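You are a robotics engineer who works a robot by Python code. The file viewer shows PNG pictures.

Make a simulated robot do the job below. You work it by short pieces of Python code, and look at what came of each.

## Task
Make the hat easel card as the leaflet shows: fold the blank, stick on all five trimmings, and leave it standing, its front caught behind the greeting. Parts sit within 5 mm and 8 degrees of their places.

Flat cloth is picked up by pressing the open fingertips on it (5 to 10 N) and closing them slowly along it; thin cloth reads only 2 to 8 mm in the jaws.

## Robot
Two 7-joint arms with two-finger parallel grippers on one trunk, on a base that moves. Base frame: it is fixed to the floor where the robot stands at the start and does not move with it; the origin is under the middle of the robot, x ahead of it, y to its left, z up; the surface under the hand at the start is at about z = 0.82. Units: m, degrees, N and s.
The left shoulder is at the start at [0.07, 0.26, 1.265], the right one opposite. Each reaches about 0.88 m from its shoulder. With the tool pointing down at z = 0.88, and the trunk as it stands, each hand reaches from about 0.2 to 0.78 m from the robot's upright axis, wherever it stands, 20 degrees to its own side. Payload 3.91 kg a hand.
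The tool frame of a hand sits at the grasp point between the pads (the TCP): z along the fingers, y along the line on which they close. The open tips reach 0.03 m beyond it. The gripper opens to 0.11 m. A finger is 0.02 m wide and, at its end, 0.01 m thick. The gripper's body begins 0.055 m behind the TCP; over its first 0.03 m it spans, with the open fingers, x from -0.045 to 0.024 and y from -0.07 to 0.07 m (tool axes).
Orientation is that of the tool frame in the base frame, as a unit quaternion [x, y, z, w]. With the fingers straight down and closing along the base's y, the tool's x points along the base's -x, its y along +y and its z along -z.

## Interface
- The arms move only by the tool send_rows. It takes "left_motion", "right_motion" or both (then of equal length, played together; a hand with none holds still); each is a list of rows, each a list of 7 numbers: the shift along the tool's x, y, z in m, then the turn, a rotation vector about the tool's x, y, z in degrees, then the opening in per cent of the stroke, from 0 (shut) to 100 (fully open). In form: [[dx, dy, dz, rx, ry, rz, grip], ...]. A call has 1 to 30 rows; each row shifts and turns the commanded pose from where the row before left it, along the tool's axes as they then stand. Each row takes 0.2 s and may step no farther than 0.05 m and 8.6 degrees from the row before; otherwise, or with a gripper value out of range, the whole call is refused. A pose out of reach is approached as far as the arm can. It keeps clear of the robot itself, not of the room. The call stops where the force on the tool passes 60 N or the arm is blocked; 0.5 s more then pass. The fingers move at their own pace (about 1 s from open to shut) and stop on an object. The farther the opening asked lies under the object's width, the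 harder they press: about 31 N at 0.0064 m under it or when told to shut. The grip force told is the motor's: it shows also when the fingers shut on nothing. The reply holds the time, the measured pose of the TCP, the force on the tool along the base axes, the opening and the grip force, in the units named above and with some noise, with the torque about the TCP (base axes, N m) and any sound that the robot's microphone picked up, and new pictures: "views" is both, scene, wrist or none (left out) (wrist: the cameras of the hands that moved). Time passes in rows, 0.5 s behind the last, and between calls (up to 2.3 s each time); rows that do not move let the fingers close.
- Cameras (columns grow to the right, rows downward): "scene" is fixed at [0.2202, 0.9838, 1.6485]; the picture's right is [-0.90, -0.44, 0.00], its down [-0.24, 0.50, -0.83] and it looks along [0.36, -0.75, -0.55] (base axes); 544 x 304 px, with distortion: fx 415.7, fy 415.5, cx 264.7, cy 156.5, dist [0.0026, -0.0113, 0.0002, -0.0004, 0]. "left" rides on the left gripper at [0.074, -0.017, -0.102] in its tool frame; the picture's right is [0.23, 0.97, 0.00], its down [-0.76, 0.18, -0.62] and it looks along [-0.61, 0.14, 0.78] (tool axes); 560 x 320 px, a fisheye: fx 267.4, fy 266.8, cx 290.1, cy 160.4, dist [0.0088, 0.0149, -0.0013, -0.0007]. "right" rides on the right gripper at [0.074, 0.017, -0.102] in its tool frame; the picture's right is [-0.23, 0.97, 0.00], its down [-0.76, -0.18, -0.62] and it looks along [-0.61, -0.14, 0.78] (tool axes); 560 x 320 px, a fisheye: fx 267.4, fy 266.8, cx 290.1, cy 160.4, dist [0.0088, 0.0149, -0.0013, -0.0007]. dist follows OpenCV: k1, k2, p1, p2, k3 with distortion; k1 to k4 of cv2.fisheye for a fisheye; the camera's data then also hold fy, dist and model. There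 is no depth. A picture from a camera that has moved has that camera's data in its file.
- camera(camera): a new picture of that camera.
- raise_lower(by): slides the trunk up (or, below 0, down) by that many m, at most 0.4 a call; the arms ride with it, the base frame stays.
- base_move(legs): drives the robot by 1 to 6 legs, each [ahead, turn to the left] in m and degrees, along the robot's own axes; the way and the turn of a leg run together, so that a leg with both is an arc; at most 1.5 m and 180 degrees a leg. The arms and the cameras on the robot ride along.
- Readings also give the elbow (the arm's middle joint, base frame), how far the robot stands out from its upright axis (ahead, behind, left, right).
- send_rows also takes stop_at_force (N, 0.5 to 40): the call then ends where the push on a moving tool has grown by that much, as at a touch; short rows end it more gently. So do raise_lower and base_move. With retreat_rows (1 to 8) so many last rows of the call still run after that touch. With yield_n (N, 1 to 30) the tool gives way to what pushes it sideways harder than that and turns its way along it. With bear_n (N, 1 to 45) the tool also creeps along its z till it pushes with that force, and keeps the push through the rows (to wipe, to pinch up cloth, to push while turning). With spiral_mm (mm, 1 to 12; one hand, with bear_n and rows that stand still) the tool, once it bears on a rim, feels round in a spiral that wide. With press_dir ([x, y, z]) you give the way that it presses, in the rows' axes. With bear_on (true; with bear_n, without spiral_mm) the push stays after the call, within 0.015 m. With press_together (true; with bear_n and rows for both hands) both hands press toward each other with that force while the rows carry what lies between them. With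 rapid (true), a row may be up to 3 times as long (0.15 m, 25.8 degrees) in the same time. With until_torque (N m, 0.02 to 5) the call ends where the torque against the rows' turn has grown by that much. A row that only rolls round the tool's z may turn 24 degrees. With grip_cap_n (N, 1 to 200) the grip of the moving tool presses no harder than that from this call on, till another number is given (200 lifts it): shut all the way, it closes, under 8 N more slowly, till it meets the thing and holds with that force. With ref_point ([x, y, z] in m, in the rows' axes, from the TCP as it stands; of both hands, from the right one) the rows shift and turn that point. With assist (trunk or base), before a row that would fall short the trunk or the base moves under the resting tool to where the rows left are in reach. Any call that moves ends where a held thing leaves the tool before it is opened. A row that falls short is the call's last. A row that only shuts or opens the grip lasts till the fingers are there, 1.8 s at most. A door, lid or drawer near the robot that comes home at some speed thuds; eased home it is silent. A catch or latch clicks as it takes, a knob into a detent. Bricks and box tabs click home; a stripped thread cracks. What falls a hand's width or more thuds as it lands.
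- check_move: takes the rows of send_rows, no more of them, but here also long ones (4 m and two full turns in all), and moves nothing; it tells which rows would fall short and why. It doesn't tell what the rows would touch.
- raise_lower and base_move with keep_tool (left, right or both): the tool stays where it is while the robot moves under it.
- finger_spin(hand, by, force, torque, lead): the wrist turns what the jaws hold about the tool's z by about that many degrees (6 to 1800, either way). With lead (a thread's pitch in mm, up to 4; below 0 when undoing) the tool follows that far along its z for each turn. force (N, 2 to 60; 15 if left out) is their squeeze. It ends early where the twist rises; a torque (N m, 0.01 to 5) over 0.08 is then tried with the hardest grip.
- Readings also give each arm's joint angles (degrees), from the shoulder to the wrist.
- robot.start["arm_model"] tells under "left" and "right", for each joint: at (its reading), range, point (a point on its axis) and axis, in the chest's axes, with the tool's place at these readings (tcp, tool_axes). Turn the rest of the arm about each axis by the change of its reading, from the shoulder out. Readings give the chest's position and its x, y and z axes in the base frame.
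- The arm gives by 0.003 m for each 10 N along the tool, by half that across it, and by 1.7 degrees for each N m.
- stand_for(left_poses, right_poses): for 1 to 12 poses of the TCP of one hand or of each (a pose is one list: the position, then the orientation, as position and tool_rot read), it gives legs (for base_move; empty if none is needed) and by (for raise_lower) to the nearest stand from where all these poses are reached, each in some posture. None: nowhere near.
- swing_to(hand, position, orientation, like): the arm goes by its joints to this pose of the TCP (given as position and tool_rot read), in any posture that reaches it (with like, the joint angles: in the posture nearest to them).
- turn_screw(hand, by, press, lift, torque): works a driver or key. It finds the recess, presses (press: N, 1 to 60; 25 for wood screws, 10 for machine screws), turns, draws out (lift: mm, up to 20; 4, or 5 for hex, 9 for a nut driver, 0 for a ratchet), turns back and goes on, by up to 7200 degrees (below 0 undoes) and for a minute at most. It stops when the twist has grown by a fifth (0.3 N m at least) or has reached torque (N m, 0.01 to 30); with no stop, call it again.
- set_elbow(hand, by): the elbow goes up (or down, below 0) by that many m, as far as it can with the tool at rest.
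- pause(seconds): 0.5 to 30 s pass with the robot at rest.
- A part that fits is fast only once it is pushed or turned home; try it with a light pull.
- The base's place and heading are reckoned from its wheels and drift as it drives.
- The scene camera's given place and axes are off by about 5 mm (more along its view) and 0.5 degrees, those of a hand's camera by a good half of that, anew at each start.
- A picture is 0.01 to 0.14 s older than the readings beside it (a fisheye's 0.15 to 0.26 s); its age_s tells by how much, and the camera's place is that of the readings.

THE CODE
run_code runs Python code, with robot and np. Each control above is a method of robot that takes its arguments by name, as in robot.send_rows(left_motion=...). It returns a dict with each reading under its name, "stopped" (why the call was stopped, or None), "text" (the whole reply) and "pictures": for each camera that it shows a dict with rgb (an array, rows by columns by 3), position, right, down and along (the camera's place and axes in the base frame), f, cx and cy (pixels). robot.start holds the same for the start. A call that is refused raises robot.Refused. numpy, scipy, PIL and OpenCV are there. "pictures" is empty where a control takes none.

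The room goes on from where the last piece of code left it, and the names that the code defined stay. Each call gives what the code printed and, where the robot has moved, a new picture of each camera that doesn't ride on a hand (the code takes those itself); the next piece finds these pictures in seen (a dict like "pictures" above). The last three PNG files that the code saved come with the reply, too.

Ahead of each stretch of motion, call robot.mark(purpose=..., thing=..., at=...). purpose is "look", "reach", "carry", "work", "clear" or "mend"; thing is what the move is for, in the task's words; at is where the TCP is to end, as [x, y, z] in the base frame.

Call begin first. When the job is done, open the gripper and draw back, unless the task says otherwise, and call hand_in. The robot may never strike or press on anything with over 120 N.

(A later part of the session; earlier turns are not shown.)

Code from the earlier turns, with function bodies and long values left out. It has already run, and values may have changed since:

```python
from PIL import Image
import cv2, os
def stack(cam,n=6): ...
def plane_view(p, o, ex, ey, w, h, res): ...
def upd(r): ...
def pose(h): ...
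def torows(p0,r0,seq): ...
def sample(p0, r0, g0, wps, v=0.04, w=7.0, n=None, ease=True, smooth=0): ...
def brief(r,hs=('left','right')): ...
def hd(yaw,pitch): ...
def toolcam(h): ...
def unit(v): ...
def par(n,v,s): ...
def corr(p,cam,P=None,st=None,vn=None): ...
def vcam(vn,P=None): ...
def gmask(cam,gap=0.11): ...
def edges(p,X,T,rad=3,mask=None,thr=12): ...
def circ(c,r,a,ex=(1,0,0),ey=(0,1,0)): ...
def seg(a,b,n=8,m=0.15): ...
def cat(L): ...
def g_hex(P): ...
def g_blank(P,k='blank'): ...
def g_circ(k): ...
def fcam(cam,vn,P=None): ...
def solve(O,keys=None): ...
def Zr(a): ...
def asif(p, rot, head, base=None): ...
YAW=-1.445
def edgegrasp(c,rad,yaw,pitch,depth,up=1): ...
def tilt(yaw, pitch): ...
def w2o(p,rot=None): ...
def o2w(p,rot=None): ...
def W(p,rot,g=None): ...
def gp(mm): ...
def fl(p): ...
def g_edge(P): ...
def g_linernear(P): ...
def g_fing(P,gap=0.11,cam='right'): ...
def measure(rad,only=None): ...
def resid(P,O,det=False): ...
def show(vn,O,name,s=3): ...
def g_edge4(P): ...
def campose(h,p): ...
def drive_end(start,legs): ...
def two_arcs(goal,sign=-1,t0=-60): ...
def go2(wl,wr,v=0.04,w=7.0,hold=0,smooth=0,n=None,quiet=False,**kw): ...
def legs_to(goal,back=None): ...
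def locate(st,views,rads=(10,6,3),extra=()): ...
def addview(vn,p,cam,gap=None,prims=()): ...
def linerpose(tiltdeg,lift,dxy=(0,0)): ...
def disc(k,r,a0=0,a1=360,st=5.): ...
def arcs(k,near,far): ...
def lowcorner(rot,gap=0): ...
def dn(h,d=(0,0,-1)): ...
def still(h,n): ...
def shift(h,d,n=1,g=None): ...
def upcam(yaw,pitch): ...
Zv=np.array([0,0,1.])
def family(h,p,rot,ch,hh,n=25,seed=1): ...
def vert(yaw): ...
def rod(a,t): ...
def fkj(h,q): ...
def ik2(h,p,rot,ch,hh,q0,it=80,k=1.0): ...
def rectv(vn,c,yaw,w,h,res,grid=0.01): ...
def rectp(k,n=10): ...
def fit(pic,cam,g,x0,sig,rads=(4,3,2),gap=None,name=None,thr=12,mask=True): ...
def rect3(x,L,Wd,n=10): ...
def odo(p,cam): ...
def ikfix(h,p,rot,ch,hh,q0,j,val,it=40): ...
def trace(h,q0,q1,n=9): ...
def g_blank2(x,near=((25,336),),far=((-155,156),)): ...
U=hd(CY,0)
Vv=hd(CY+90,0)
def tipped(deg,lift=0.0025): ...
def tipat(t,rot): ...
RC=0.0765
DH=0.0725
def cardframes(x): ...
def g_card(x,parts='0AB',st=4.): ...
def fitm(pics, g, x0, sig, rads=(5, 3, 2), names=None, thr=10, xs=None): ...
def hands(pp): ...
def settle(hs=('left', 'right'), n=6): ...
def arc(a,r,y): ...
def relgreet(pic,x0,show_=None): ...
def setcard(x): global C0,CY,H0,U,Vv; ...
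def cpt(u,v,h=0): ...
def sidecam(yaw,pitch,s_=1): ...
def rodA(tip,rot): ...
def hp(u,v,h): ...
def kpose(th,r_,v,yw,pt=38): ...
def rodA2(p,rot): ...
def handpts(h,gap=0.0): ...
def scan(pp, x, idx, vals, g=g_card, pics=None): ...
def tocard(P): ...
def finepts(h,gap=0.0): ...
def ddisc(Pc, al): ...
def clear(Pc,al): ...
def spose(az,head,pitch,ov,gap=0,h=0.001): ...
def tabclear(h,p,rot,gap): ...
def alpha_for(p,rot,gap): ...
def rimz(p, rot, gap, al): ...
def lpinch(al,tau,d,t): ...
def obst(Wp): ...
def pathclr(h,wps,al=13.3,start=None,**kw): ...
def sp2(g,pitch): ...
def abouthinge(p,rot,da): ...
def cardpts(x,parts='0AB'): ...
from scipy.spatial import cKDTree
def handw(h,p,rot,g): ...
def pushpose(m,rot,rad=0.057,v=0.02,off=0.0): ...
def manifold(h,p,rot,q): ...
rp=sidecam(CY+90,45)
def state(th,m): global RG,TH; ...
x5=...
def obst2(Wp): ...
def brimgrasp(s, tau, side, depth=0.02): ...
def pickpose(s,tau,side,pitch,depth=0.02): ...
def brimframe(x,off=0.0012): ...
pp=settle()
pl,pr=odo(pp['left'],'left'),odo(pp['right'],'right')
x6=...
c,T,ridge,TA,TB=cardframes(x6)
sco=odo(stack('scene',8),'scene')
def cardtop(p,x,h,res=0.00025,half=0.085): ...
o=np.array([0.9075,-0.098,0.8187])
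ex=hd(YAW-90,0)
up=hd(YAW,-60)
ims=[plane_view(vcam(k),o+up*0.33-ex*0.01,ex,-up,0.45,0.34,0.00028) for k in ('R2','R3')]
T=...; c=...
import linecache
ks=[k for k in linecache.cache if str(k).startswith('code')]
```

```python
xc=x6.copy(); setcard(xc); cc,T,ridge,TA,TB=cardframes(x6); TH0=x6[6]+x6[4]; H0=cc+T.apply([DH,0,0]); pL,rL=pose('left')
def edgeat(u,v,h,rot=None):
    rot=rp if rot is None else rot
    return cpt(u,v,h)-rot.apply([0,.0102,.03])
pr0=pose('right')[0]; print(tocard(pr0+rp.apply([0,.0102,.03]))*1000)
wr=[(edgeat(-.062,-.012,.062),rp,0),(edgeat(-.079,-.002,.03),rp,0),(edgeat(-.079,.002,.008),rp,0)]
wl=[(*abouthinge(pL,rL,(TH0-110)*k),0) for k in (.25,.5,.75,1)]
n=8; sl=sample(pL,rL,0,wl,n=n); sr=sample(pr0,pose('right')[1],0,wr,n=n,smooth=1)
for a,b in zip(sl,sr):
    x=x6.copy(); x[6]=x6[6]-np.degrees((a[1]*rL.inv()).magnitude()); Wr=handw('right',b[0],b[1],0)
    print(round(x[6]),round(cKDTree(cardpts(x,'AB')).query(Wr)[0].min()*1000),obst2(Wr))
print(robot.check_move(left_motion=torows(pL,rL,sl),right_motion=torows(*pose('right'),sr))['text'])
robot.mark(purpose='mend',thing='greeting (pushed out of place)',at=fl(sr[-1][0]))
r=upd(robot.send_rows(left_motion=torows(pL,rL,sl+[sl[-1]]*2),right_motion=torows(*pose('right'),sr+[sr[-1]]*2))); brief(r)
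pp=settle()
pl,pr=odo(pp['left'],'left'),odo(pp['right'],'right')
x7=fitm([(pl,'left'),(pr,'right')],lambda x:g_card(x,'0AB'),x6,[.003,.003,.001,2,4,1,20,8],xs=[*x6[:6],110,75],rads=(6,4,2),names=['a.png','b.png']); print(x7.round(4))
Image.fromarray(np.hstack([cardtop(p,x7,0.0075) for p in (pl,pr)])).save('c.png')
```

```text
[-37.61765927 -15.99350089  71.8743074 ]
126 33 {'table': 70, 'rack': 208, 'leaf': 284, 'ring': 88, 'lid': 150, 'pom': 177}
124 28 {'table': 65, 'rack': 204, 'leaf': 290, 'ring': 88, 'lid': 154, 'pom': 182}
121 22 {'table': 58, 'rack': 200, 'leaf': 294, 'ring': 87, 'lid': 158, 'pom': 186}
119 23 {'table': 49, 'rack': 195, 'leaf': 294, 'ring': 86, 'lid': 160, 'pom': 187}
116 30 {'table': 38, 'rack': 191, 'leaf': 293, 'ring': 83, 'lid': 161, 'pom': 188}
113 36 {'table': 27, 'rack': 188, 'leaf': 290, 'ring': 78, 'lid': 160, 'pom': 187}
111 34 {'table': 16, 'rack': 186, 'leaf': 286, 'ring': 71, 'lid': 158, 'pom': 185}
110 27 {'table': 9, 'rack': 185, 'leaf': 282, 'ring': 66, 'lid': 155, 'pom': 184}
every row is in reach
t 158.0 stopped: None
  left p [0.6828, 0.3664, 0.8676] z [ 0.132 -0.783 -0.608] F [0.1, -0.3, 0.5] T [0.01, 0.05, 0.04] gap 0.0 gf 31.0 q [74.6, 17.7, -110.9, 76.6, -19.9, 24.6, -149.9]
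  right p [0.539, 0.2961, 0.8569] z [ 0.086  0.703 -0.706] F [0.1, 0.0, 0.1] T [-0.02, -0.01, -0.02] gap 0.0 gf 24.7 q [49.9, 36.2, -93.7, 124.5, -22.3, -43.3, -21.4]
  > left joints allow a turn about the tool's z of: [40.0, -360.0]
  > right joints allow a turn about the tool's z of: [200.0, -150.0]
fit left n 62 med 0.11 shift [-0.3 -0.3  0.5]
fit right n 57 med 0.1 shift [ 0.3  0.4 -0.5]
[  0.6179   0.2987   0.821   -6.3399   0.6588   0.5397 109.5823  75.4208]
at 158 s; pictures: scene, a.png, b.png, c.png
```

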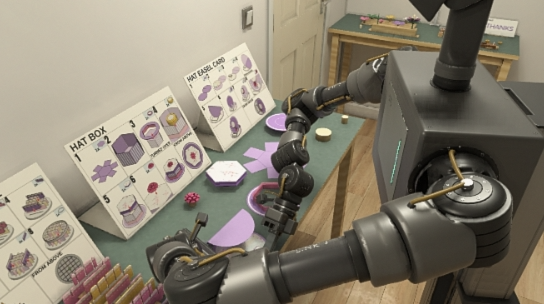

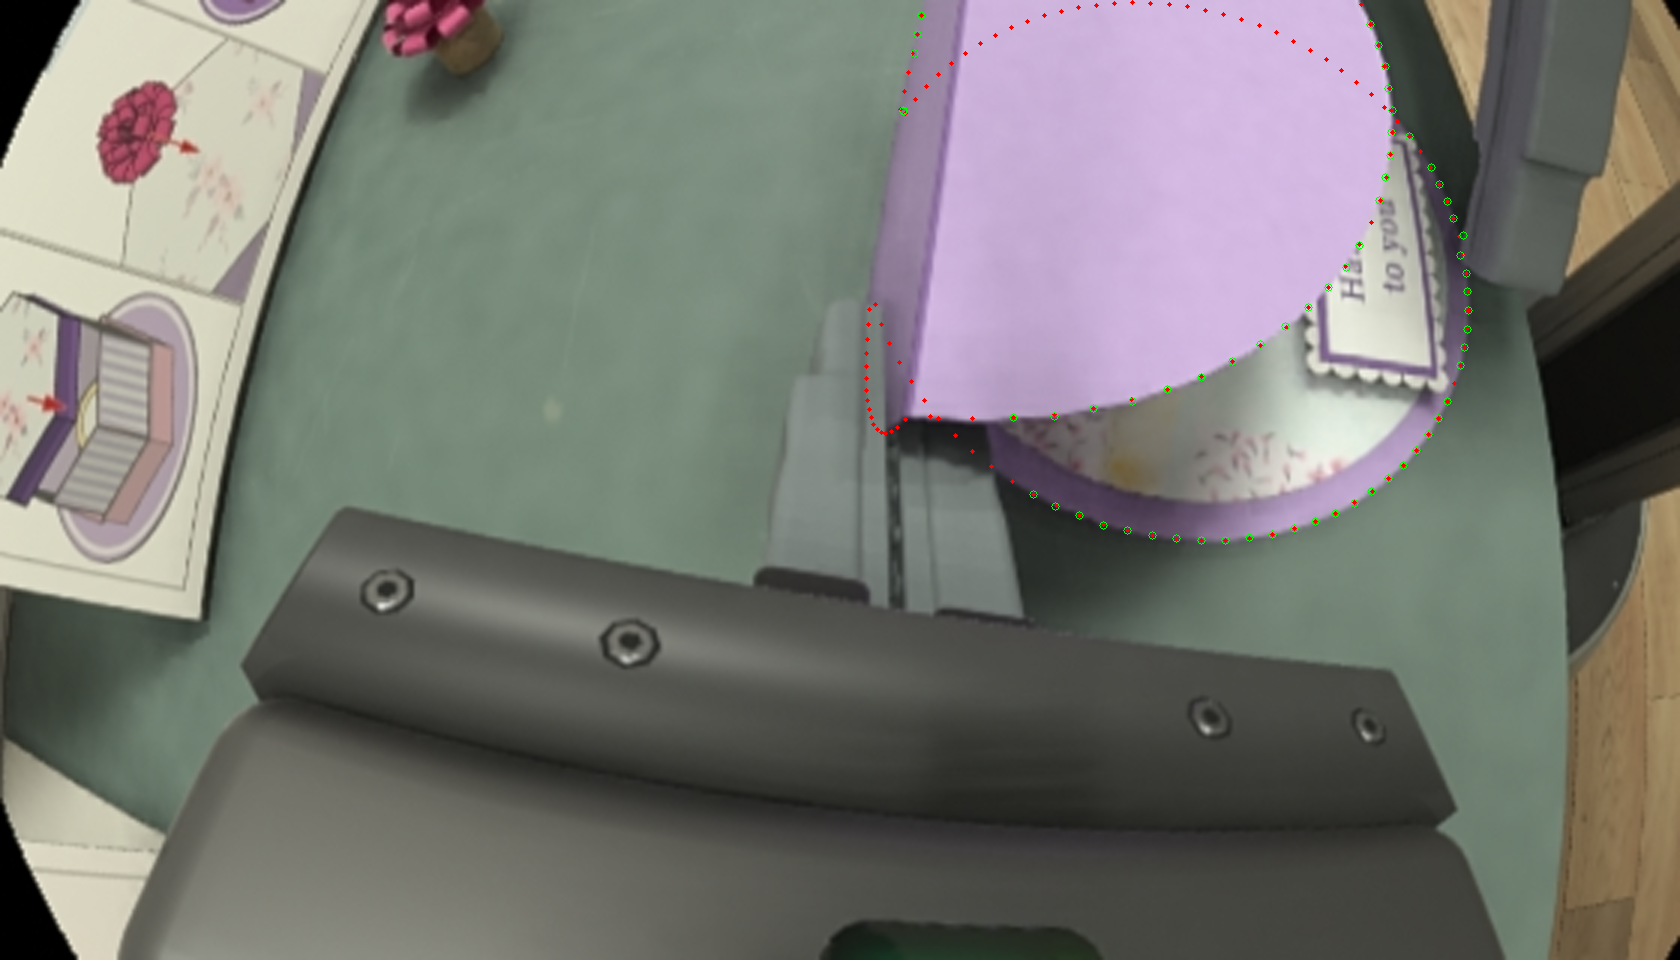

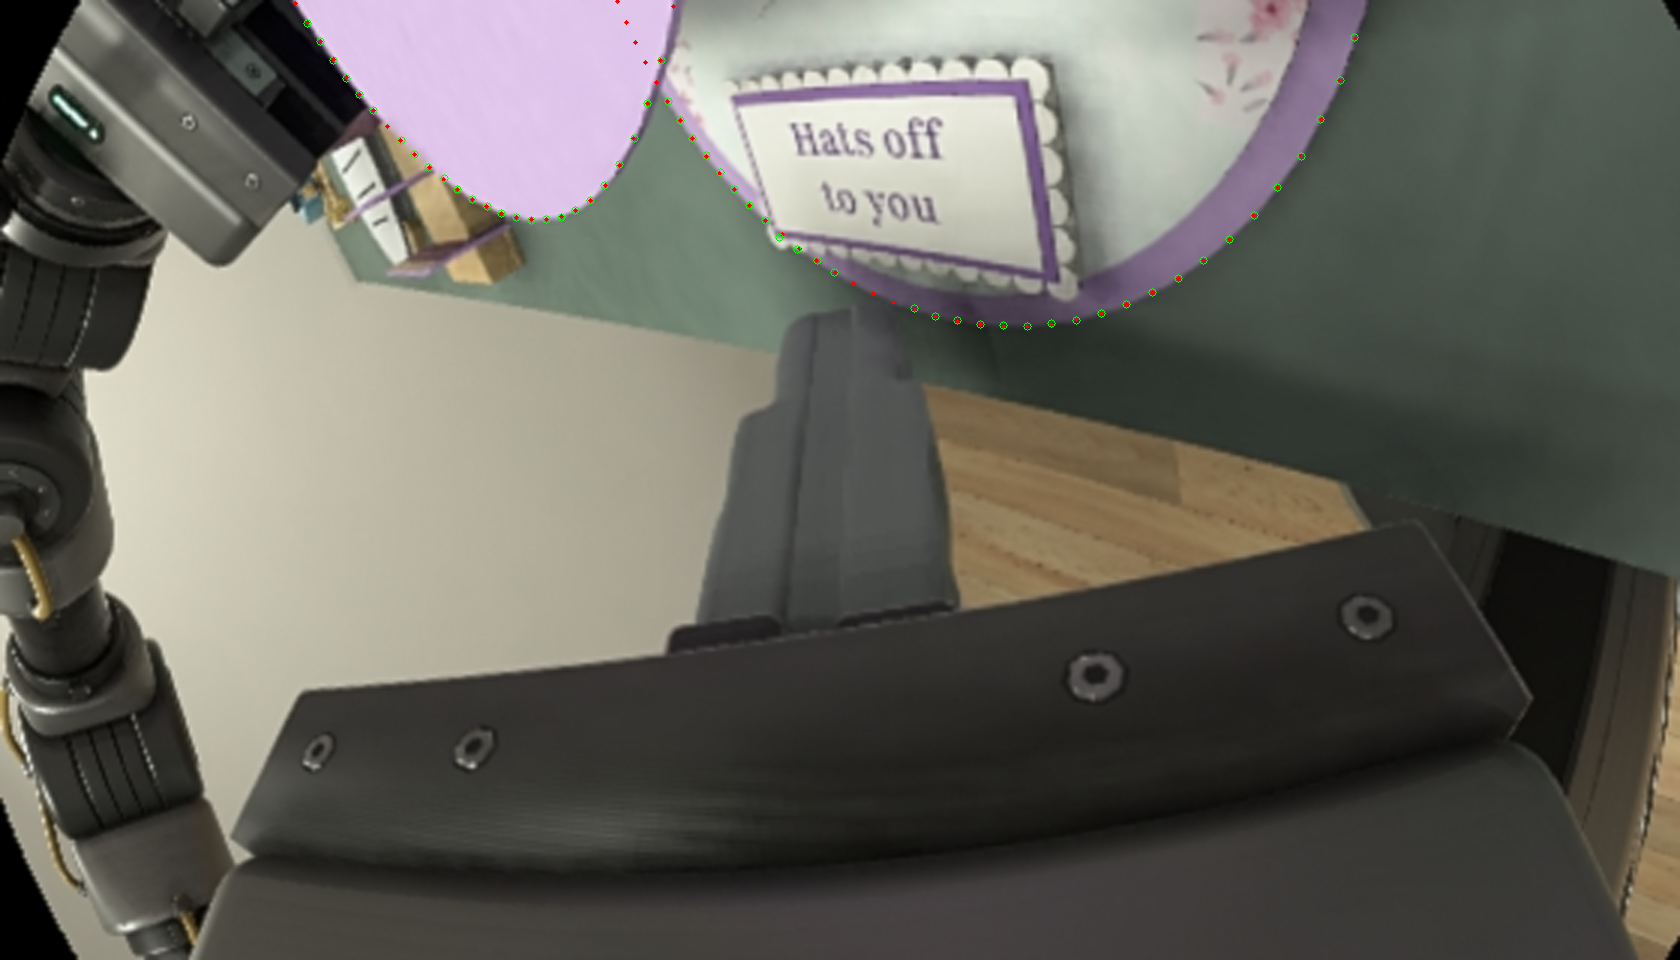

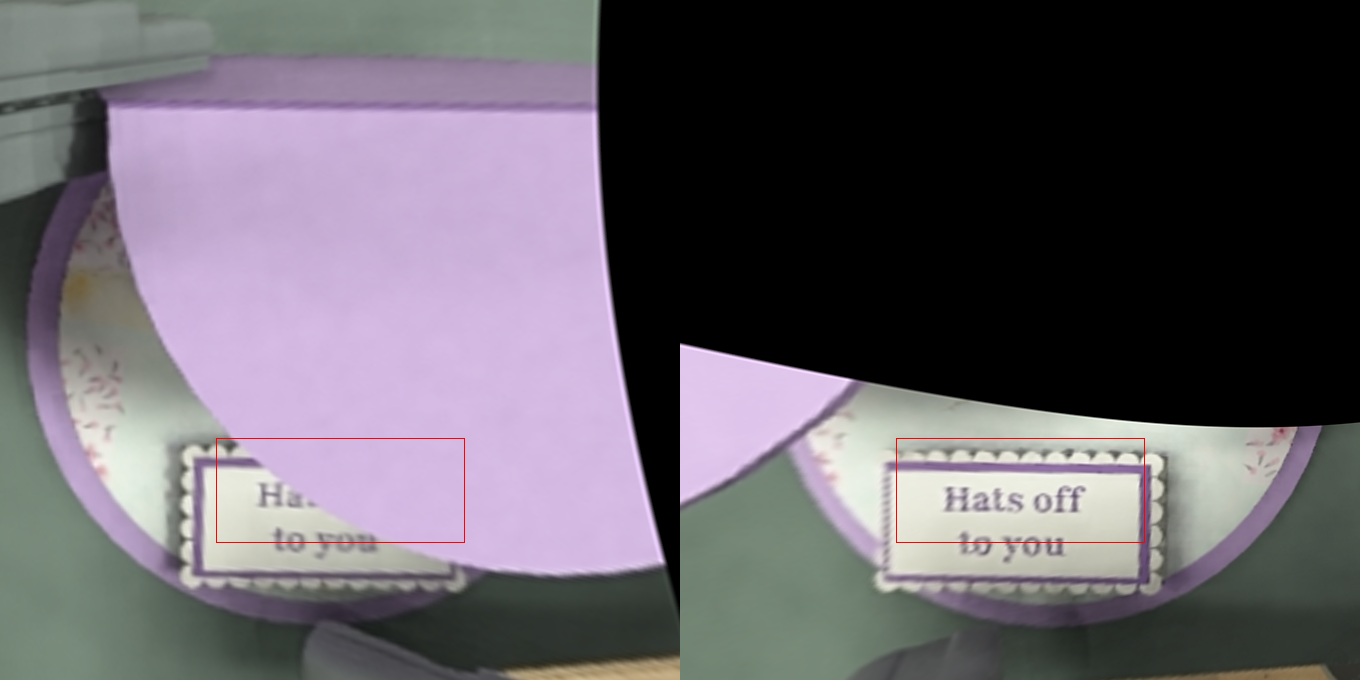

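```python
def greet(pl,pr,x,g0,names=None):
    def g(z):
        c,T,_,_,_=cardframes(z[:8]); X,Tn=rect3([z[8],z[9],z[10],z[11]],0.062,0.026); return T.apply(X)+c,T.apply(Tn)
    def gg(z): return cat([g_card(z[:8],'0AB'),g(z)])
    z=fitm([(p,c) for p,c in ((pl,'left'),(pr,'right')) if p is not None],gg,np.r_[x,g0],[.002,.002,.001,1,1,1,2,2,.004,.004,.002,4],rads=(3,2,1.5,1.5),names=names)
    print('greeting mm',(z[8:11]*1000).round(1),'yaw',z[11].round(1)); return z[:8],z[8:]
x7,g7=greet(pl,pr,x7,[-.0452,.002,.007,-1.2],names=[None,'b.png'])
xc=x7.copy(); setcard(xc); print(tocard(pose('right')[0]+pose('right')[1].apply([0,.0102,.03]))*1000, cardframes(x7)[0]+cardframes(x7)[1].apply([-.07,0,0]))
```

```text
fit left n 98 med 0.11 shift [-0.2 -0.5  0.7]
fit right n 119 med 0.13 shift [ 0.2  0.6 -0.7]
greeting mm [-46.1   2.1   6.6] yaw -0.7
[-78.43518533   3.19791983   8.41562635] [0.54855935 0.30635529 0.82038862]
at 158 s; pictures: b.png
```

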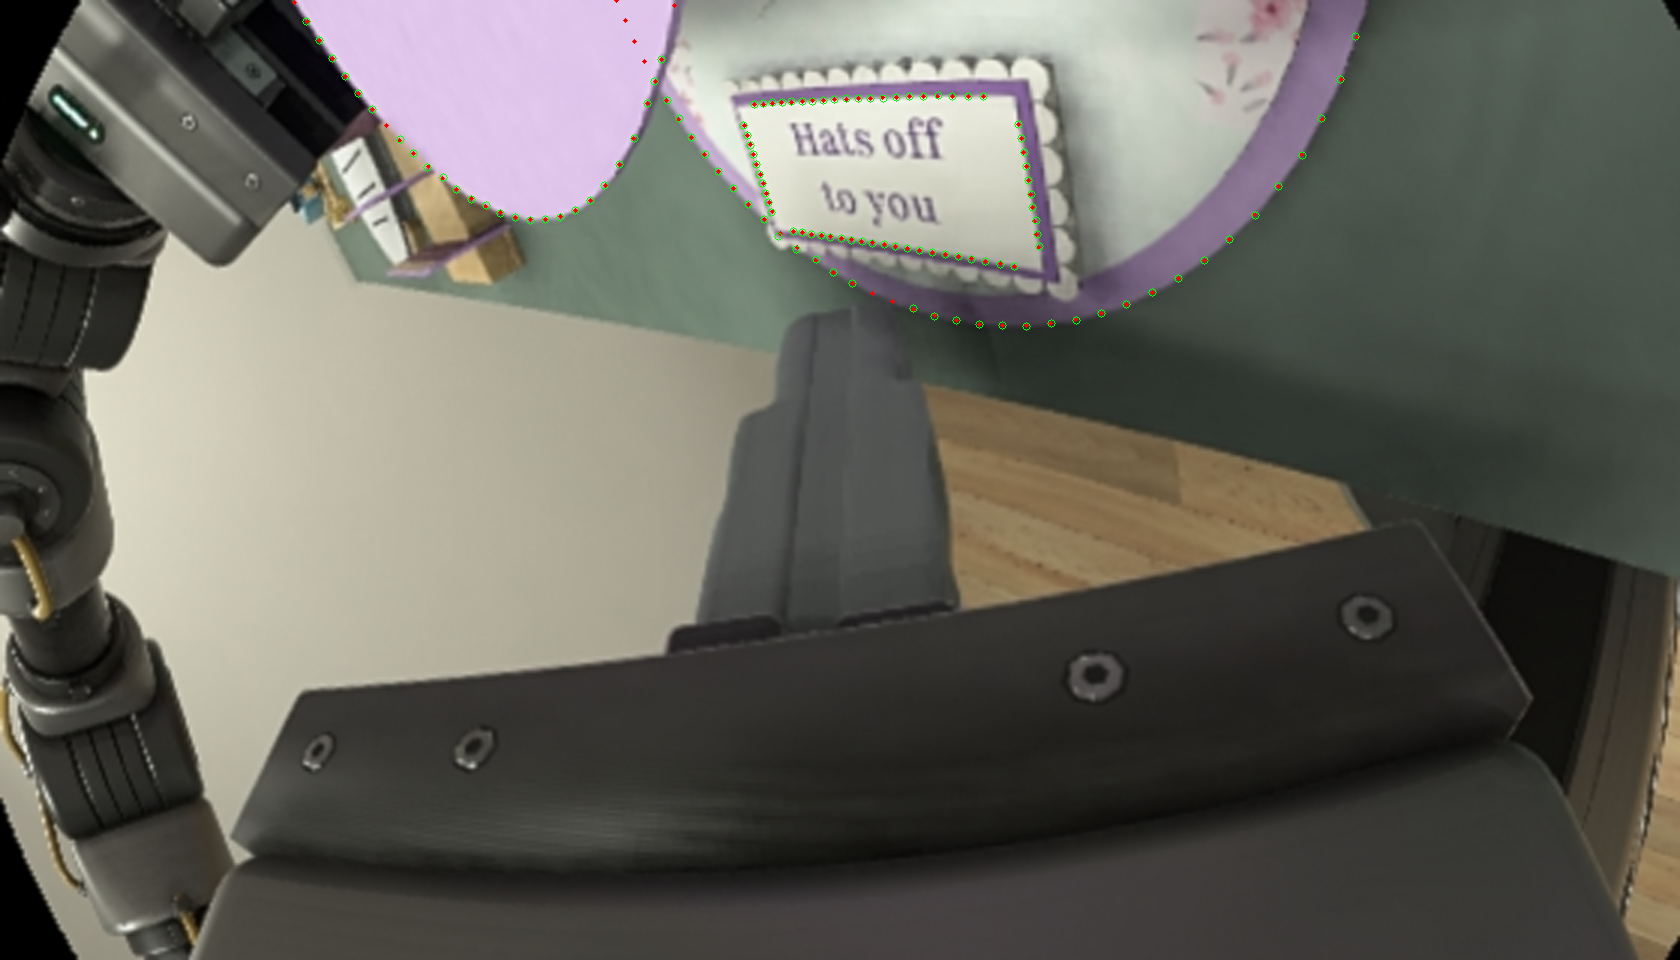

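```python
pr0=pose('right')[0]
robot.mark(purpose='mend',thing='greeting (push back to its place)',at=fl(pr0-0.0053*Zv+0.0125*U-0.002*Vv))
rows=shift('right',-0.0053*Zv+0.002*U-0.0005*Vv,2)+shift('right',0.0105*U-0.002*Vv,7)+still('right',3)
r=upd(robot.send_rows(right_motion=rows,stop_at_force=2)); brief(r); print(r.get('right_mean force'),r.get('left_mean force'))
pp=settle()
pl,pr=odo(pp['left'],'left'),odo(pp['right'],'right')
print(tocard(pose('right')[0]+pose('right')[1].apply([0,.0102,.03]))*1000)
Image.fromarray(np.hstack([cardtop(p,x7,0.0066) for p in (pl,pr)])).save('c.png')
x8,g8=greet(pl,pr,x7,[-.0385,.001,.0066,-.7],names=['a.png','b.png']); print(x8.round(4))
```

```text
t 160.6 stopped: None
  left p [0.6827, 0.3663, 0.8676] z [ 0.137 -0.784 -0.606] F [-0.1, -0.2, 0.3] T [0.01, -0.03, 0.01] gap 0.0 gf 31.2 q [74.6, 17.7, -110.9, 76.6, -19.9, 24.5, -149.9]
  right p [0.5495, 0.2924, 0.8511] z [ 0.086  0.703 -0.706] F [0.6, -0.9, 0.6] T [-0.02, 0.0, 0.02] gap 0.0 gf 23.9 q [49.7, 37.3, -93.3, 122.9, -21.9, -40.9, -22.7]
  > right joints allow a turn about the tool's z of: [200.0, -150.0]
[-0.01, -0.41, 0.04] [0.0, -0.22, -0.27]
[-67.66291177   0.31368036   3.03413992]
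fit left n 71 med 0.13 shift [-0.4 -0.   0.6]
fit right n 101 med 0.13 shift [ 0.5 -0.  -0.6]
greeting mm [-38.9   1.9   6.5] yaw -0.3
[  0.6177   0.2988   0.8211  -6.4841   0.4844   0.4932 109.7878  75.2715]
at 161 s; pictures: scene, c.png, a.png, b.png
```

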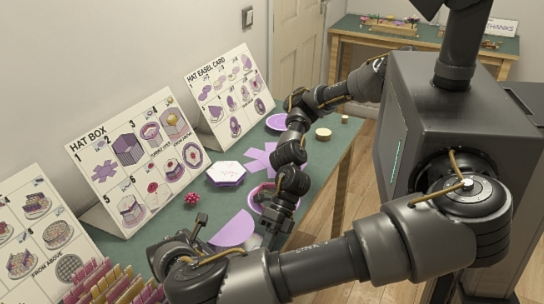

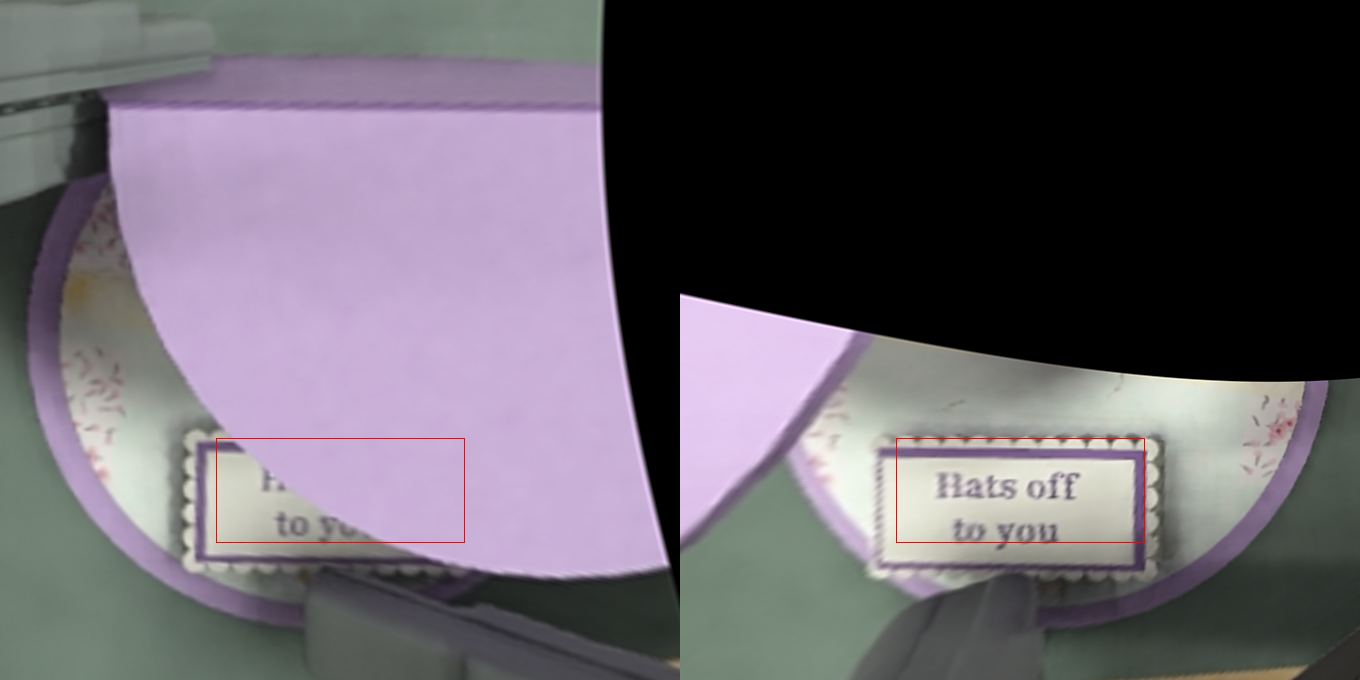

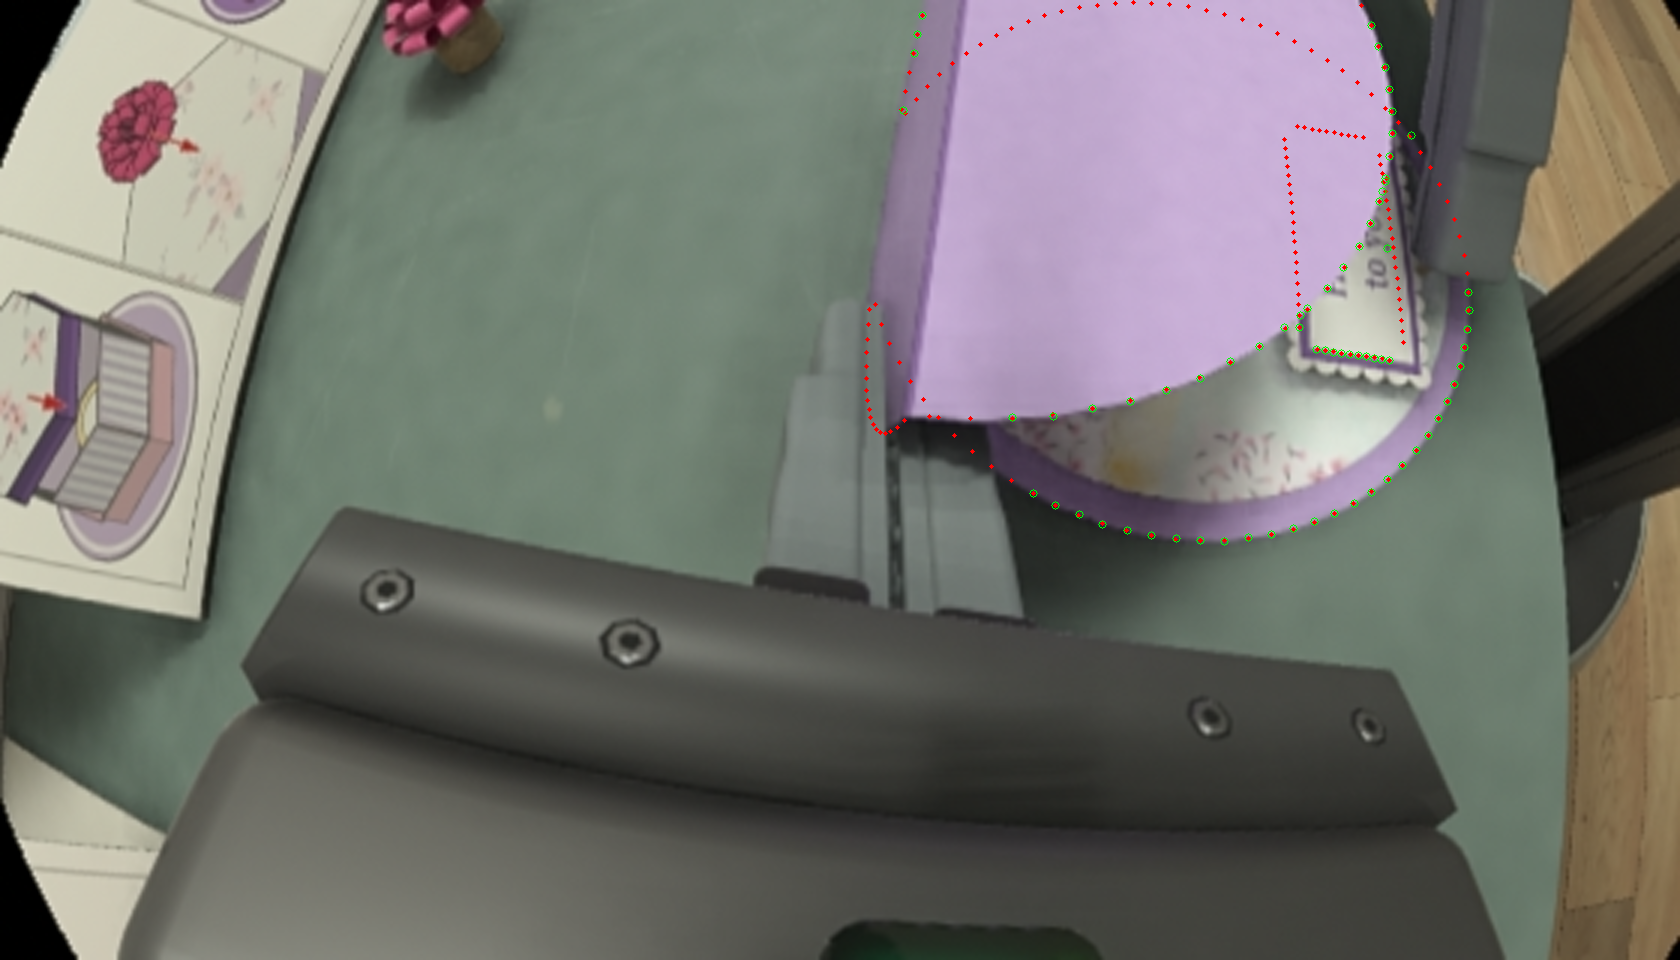

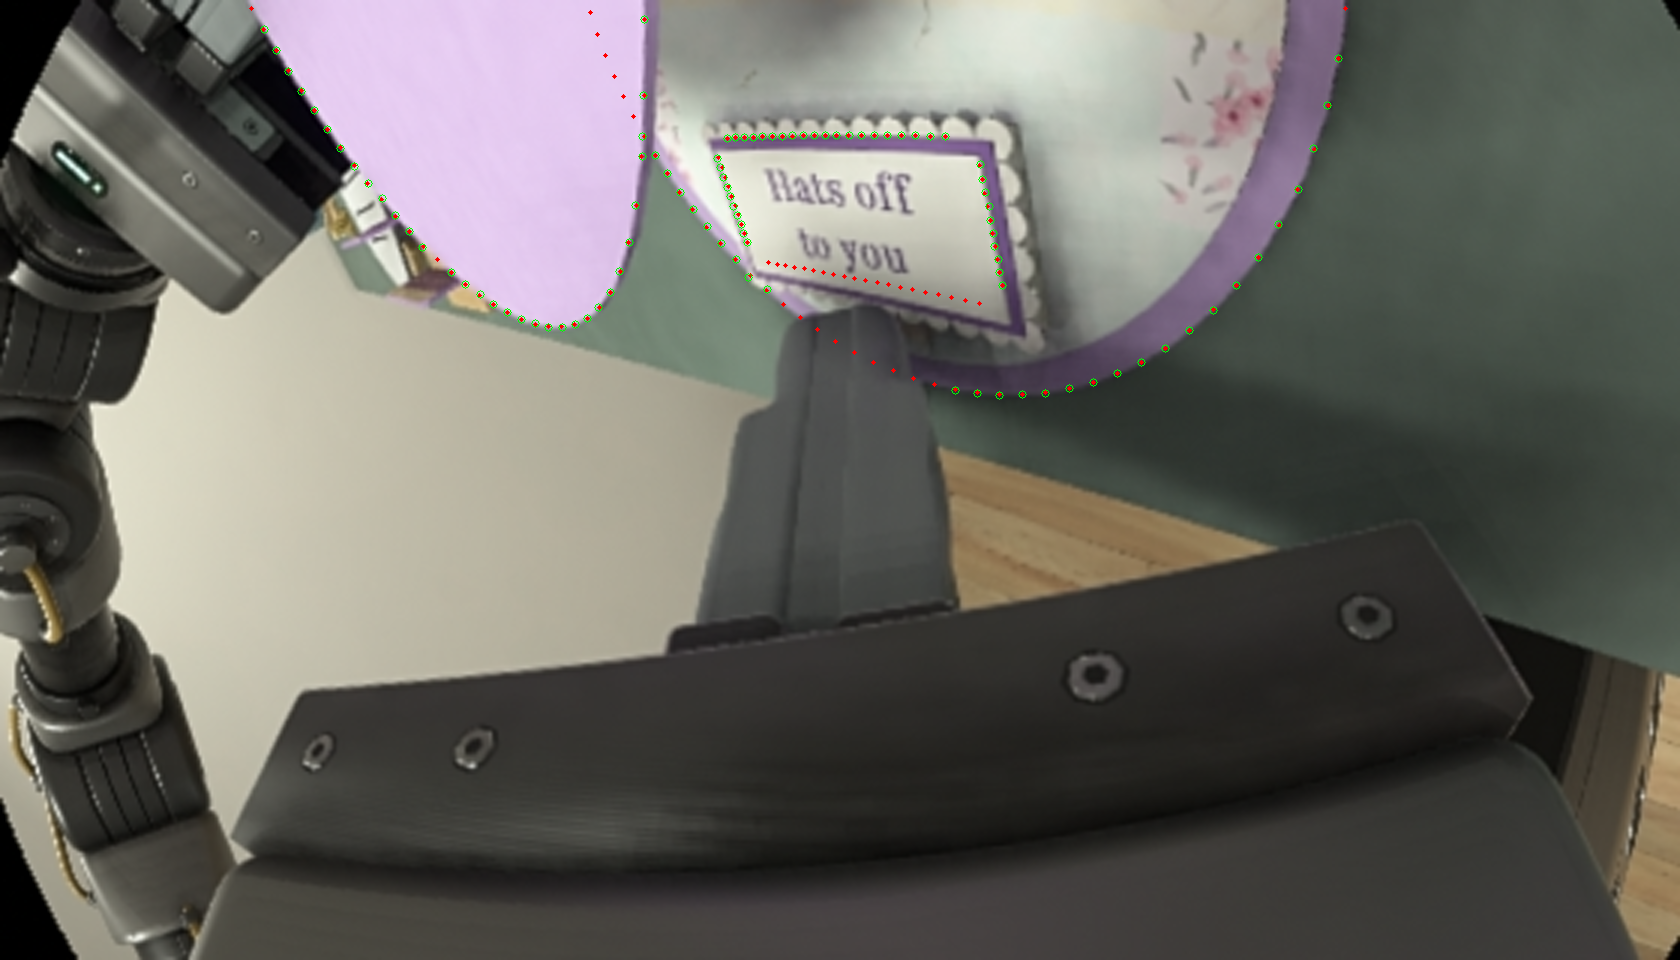

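```python
x8,g8=greet(pl,pr,x7,[-.0418,.002,.0066,-.5]); xc=x8.copy(); setcard(xc)
du=-0.0378-g8[0]; print('du',du)
pr0=pose('right')[0]; e=tocard(pr0+pose('right')[1].apply([0,.0102,.03])); print(e*1000)
robot.mark(purpose='mend',thing='greeting (push back to its place)',at=fl(edgeat(-.0395,.002,.0105)))
seq=[(pr0+du*U*k,rp,0) for k in (1/3,2/3,1,1)]+[(pr0+(du-.002)*U+.002*Zv,rp,0),(pr0+(du-.002)*U+.009*Zv,rp,0),(edgeat(-.052,.001,.0135),rp,0),(edgeat(-.0395,.002,.0115),rp,0)]
seq+=[seq[-1]]*2
r=upd(robot.send_rows(right_motion=torows(pr0,rp,seq))); brief(r,('right',))
pp=settle()
pl,pr=odo(pp['left'],'left'),odo(pp['right'],'right')
print(tocard(pose('right')[0]+pose('right')[1].apply([0,.0102,.03]))*1000)
x8,g8=greet(pl,pr,x8,[-.0378,.002,.0066,-.5],names=['a.png','b.png']); print(x8.round(4))
```

```text
fit left n 87 med 0.1 shift [-0.4 -0.1  0.6]
fit right n 112 med 0.13 shift [ 0.5 -0.  -0.6]
greeting mm [-41.4   1.9   6.5] yaw -0.5
du 0.0036434698887864436
[-67.27941035  -0.02638155   3.03413992]
t 162.7 stopped: None
  right p [0.5778, 0.292, 0.8602] z [ 0.086  0.703 -0.706] F [-0.1, 0.8, 0.4] T [0.0, 0.0, 0.0] gap 0.0 gf 24.4 q [53.6, 38.3, -93.3, 120.7, -24.0, -36.3, -19.9]
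  > right joints allow a turn about the tool's z of: [200.0, -160.0]
[-38.82626821   2.70776854  11.78950132]
fit left n 84 med 0.1 shift [-0.4  0.2  0.8]
fit right n 79 med 0.13 shift [ 0.4 -0.2 -0.9]
greeting mm [-37.8   1.5   6.1] yaw -0.4
[  0.6177   0.299    0.8212  -6.5417   0.3931   0.4566 109.92    75.3023]
at 163 s; pictures: scene, a.png, b.png
```

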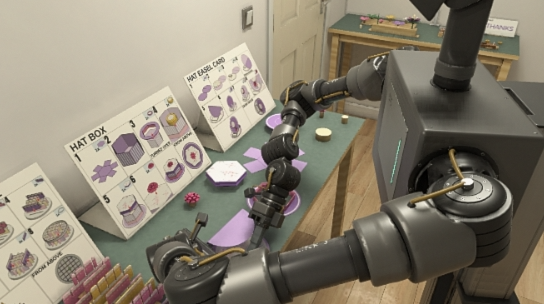

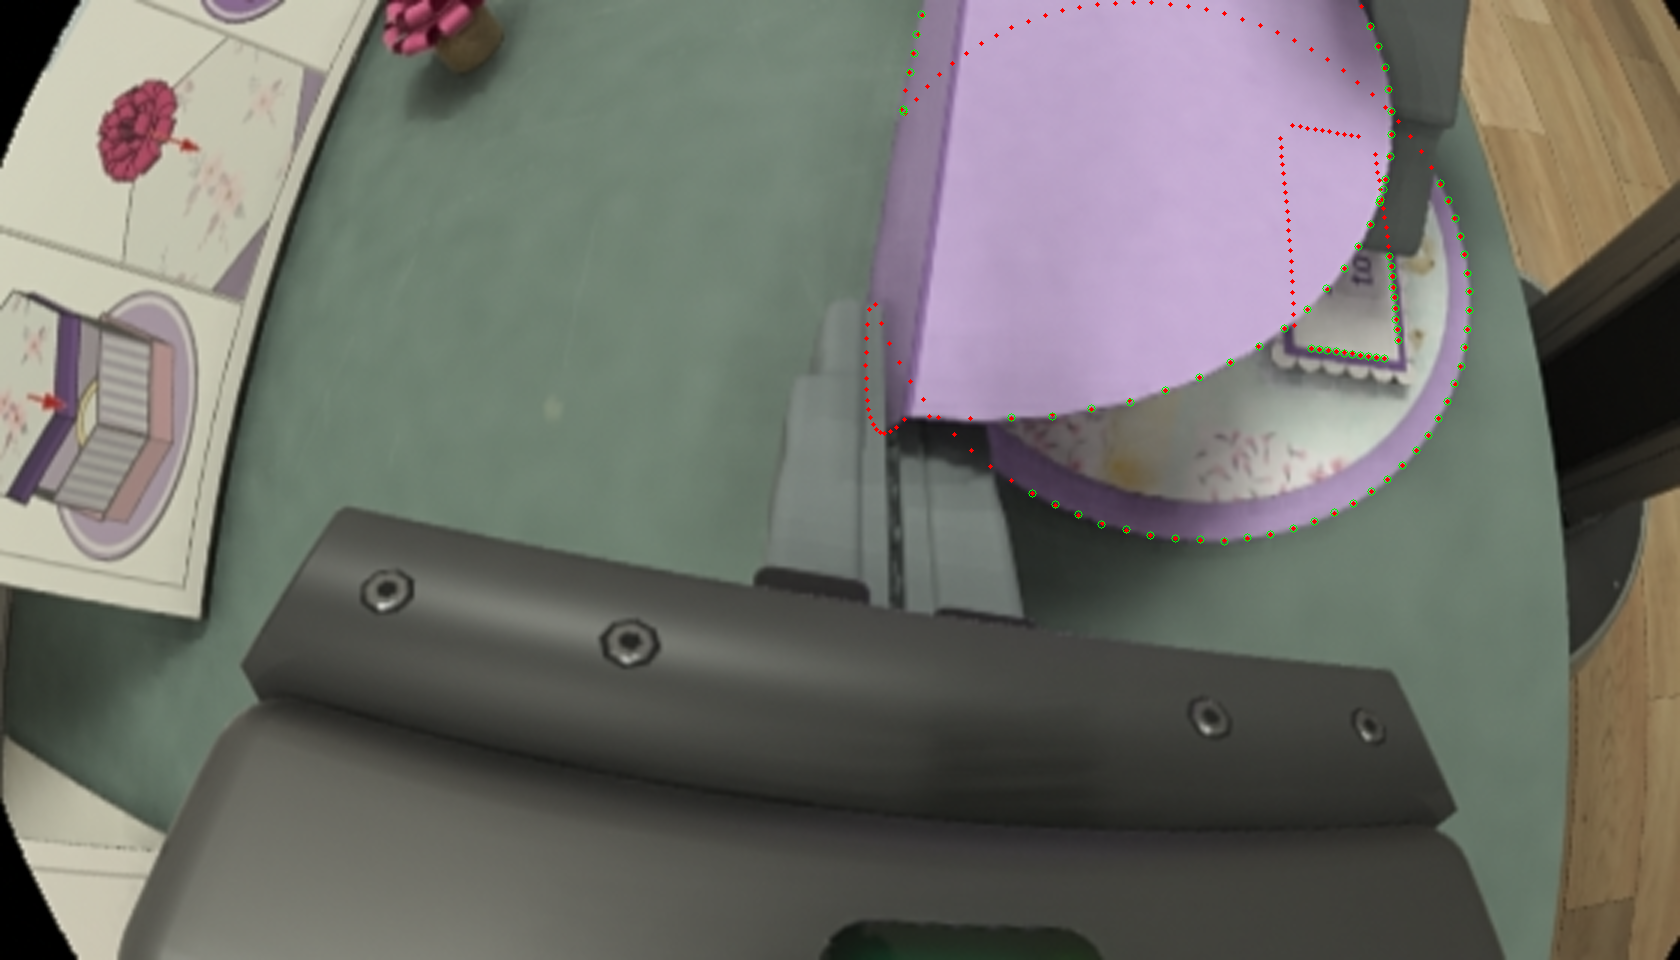

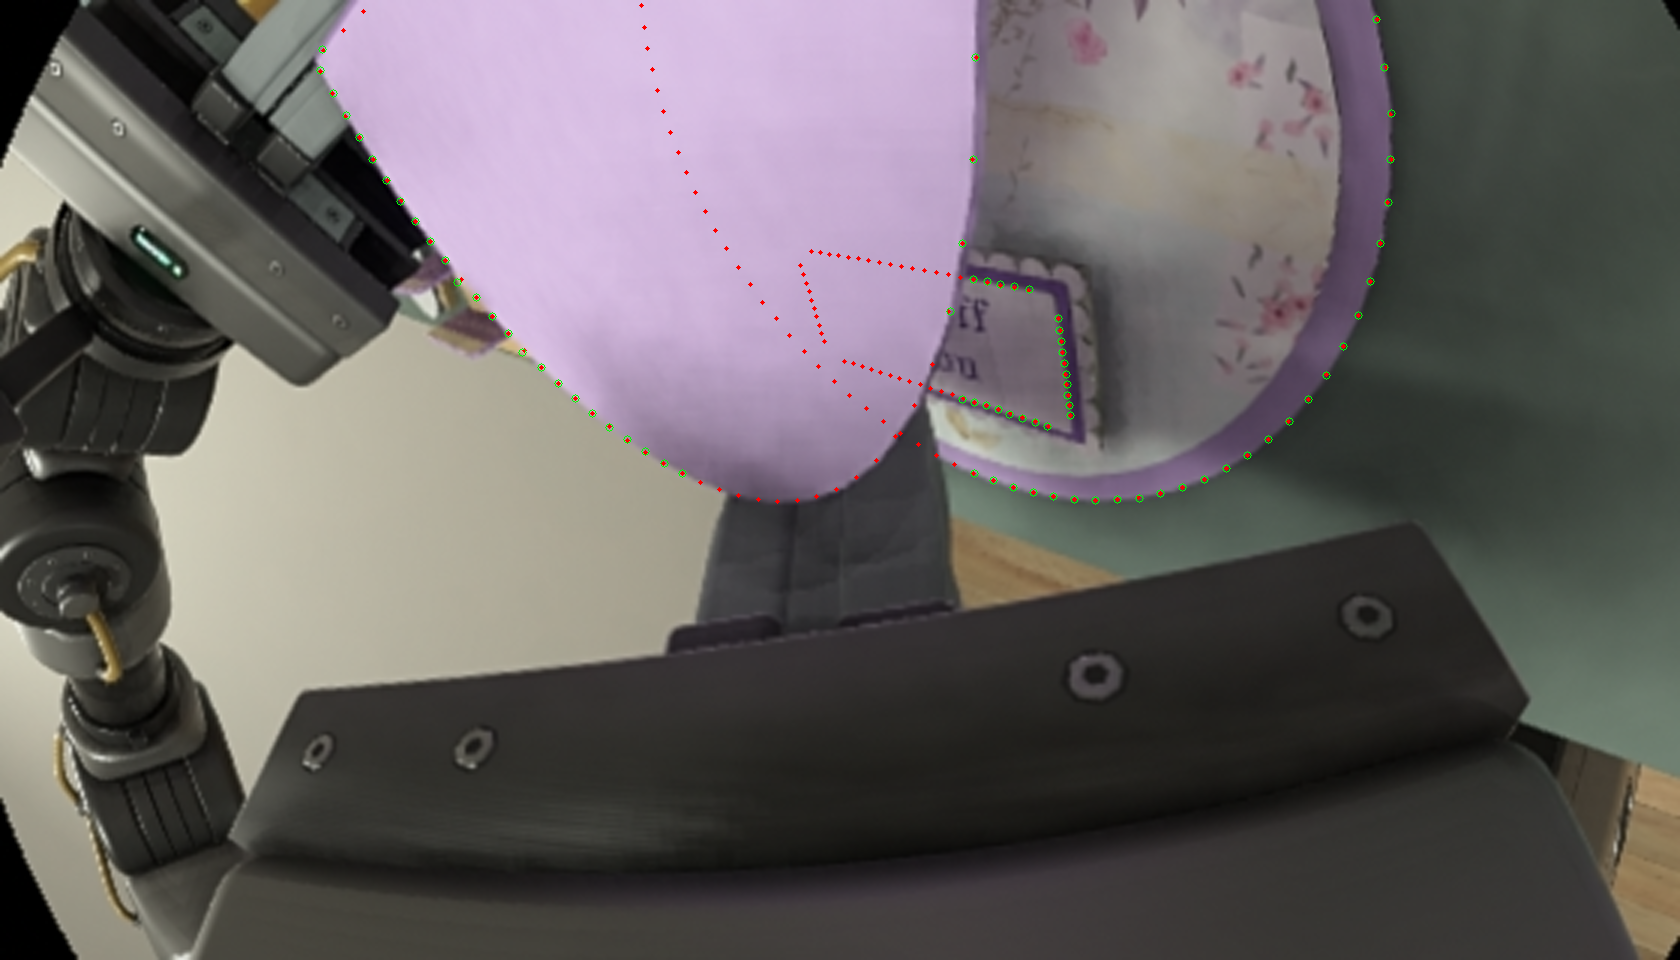

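```python
robot.mark(purpose='mend',thing='greeting (centre it)',at=fl(pose('right')[0]-0.006*Zv-0.002*Vv))
r=upd(robot.send_rows(right_motion=shift('right',-0.0045*Zv,2)+still('right',1))); brief(r,('right',))
r=upd(robot.send_rows(right_motion=still('right',3)+shift('right',-0.0022*Vv,2)+still('right',3),bear_n=1.5,press_dir=dn('right'))); brief(r); print(r.get('right_mean force'),r.get('left_mean force'))
pp=settle()
pl,pr=odo(pp['left'],'left'),odo(pp['right'],'right')
print(tocard(pose('right')[0]+pose('right')[1].apply([0,.0102,.03]))*1000)
x8,g8=greet(pl,pr,x8,[-.0378,.0005,.0064,-.5],names=['a.png','b.png']); print(x8.round(4))
```

```text
t 163.5 stopped: None
  right p [0.5782, 0.2908, 0.8553] z [ 0.087  0.705 -0.704] F [-0.5, -1.6, 3.3] T [0.01, -0.01, 0.05] gap 0.0 gf 24.2 q [52.8, 38.3, -93.3, 120.2, -23.2, -36.1, -21.1]
  > right joints allow a turn about the tool's z of: [200.0, -150.0]
t 165.3 stopped: None
  left p [0.6826, 0.3661, 0.8676] z [ 0.136 -0.783 -0.607] F [-0.1, -1.7, -0.2] T [0.01, 0.0, 0.06] gap 0.0 gf 31.0 q [74.4, 17.7, -110.9, 76.5, -19.8, 24.5, -150.0]
  right p [0.5765, 0.2894, 0.8559] z [ 0.087  0.705 -0.704] F [-0.2, 0.9, 1.4] T [0.06, -0.03, 0.01] gap 0.0 gf 24.6 q [52.7, 38.6, -93.2, 120.4, -23.1, -36.0, -21.2]
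  > right joints allow a turn about the tool's z of: [200.0, -150.0]
[-0.6, 0.95, 1.55] [-0.18, -1.05, -0.33]
[-40.15934992   0.10157574   7.14616307]
fit left n 81 med 0.11 shift [-1.   0.1  0.4]
fit right n 84 med 0.14 shift [ 1.   0.1 -0.4]
greeting mm [-37.9   1.5   5.9] yaw -0.5
[  0.6176   0.2984   0.8212  -6.2856   0.4535   0.3276 109.8536  75.1642]
at 165 s; pictures: scene, a.png, b.png
```

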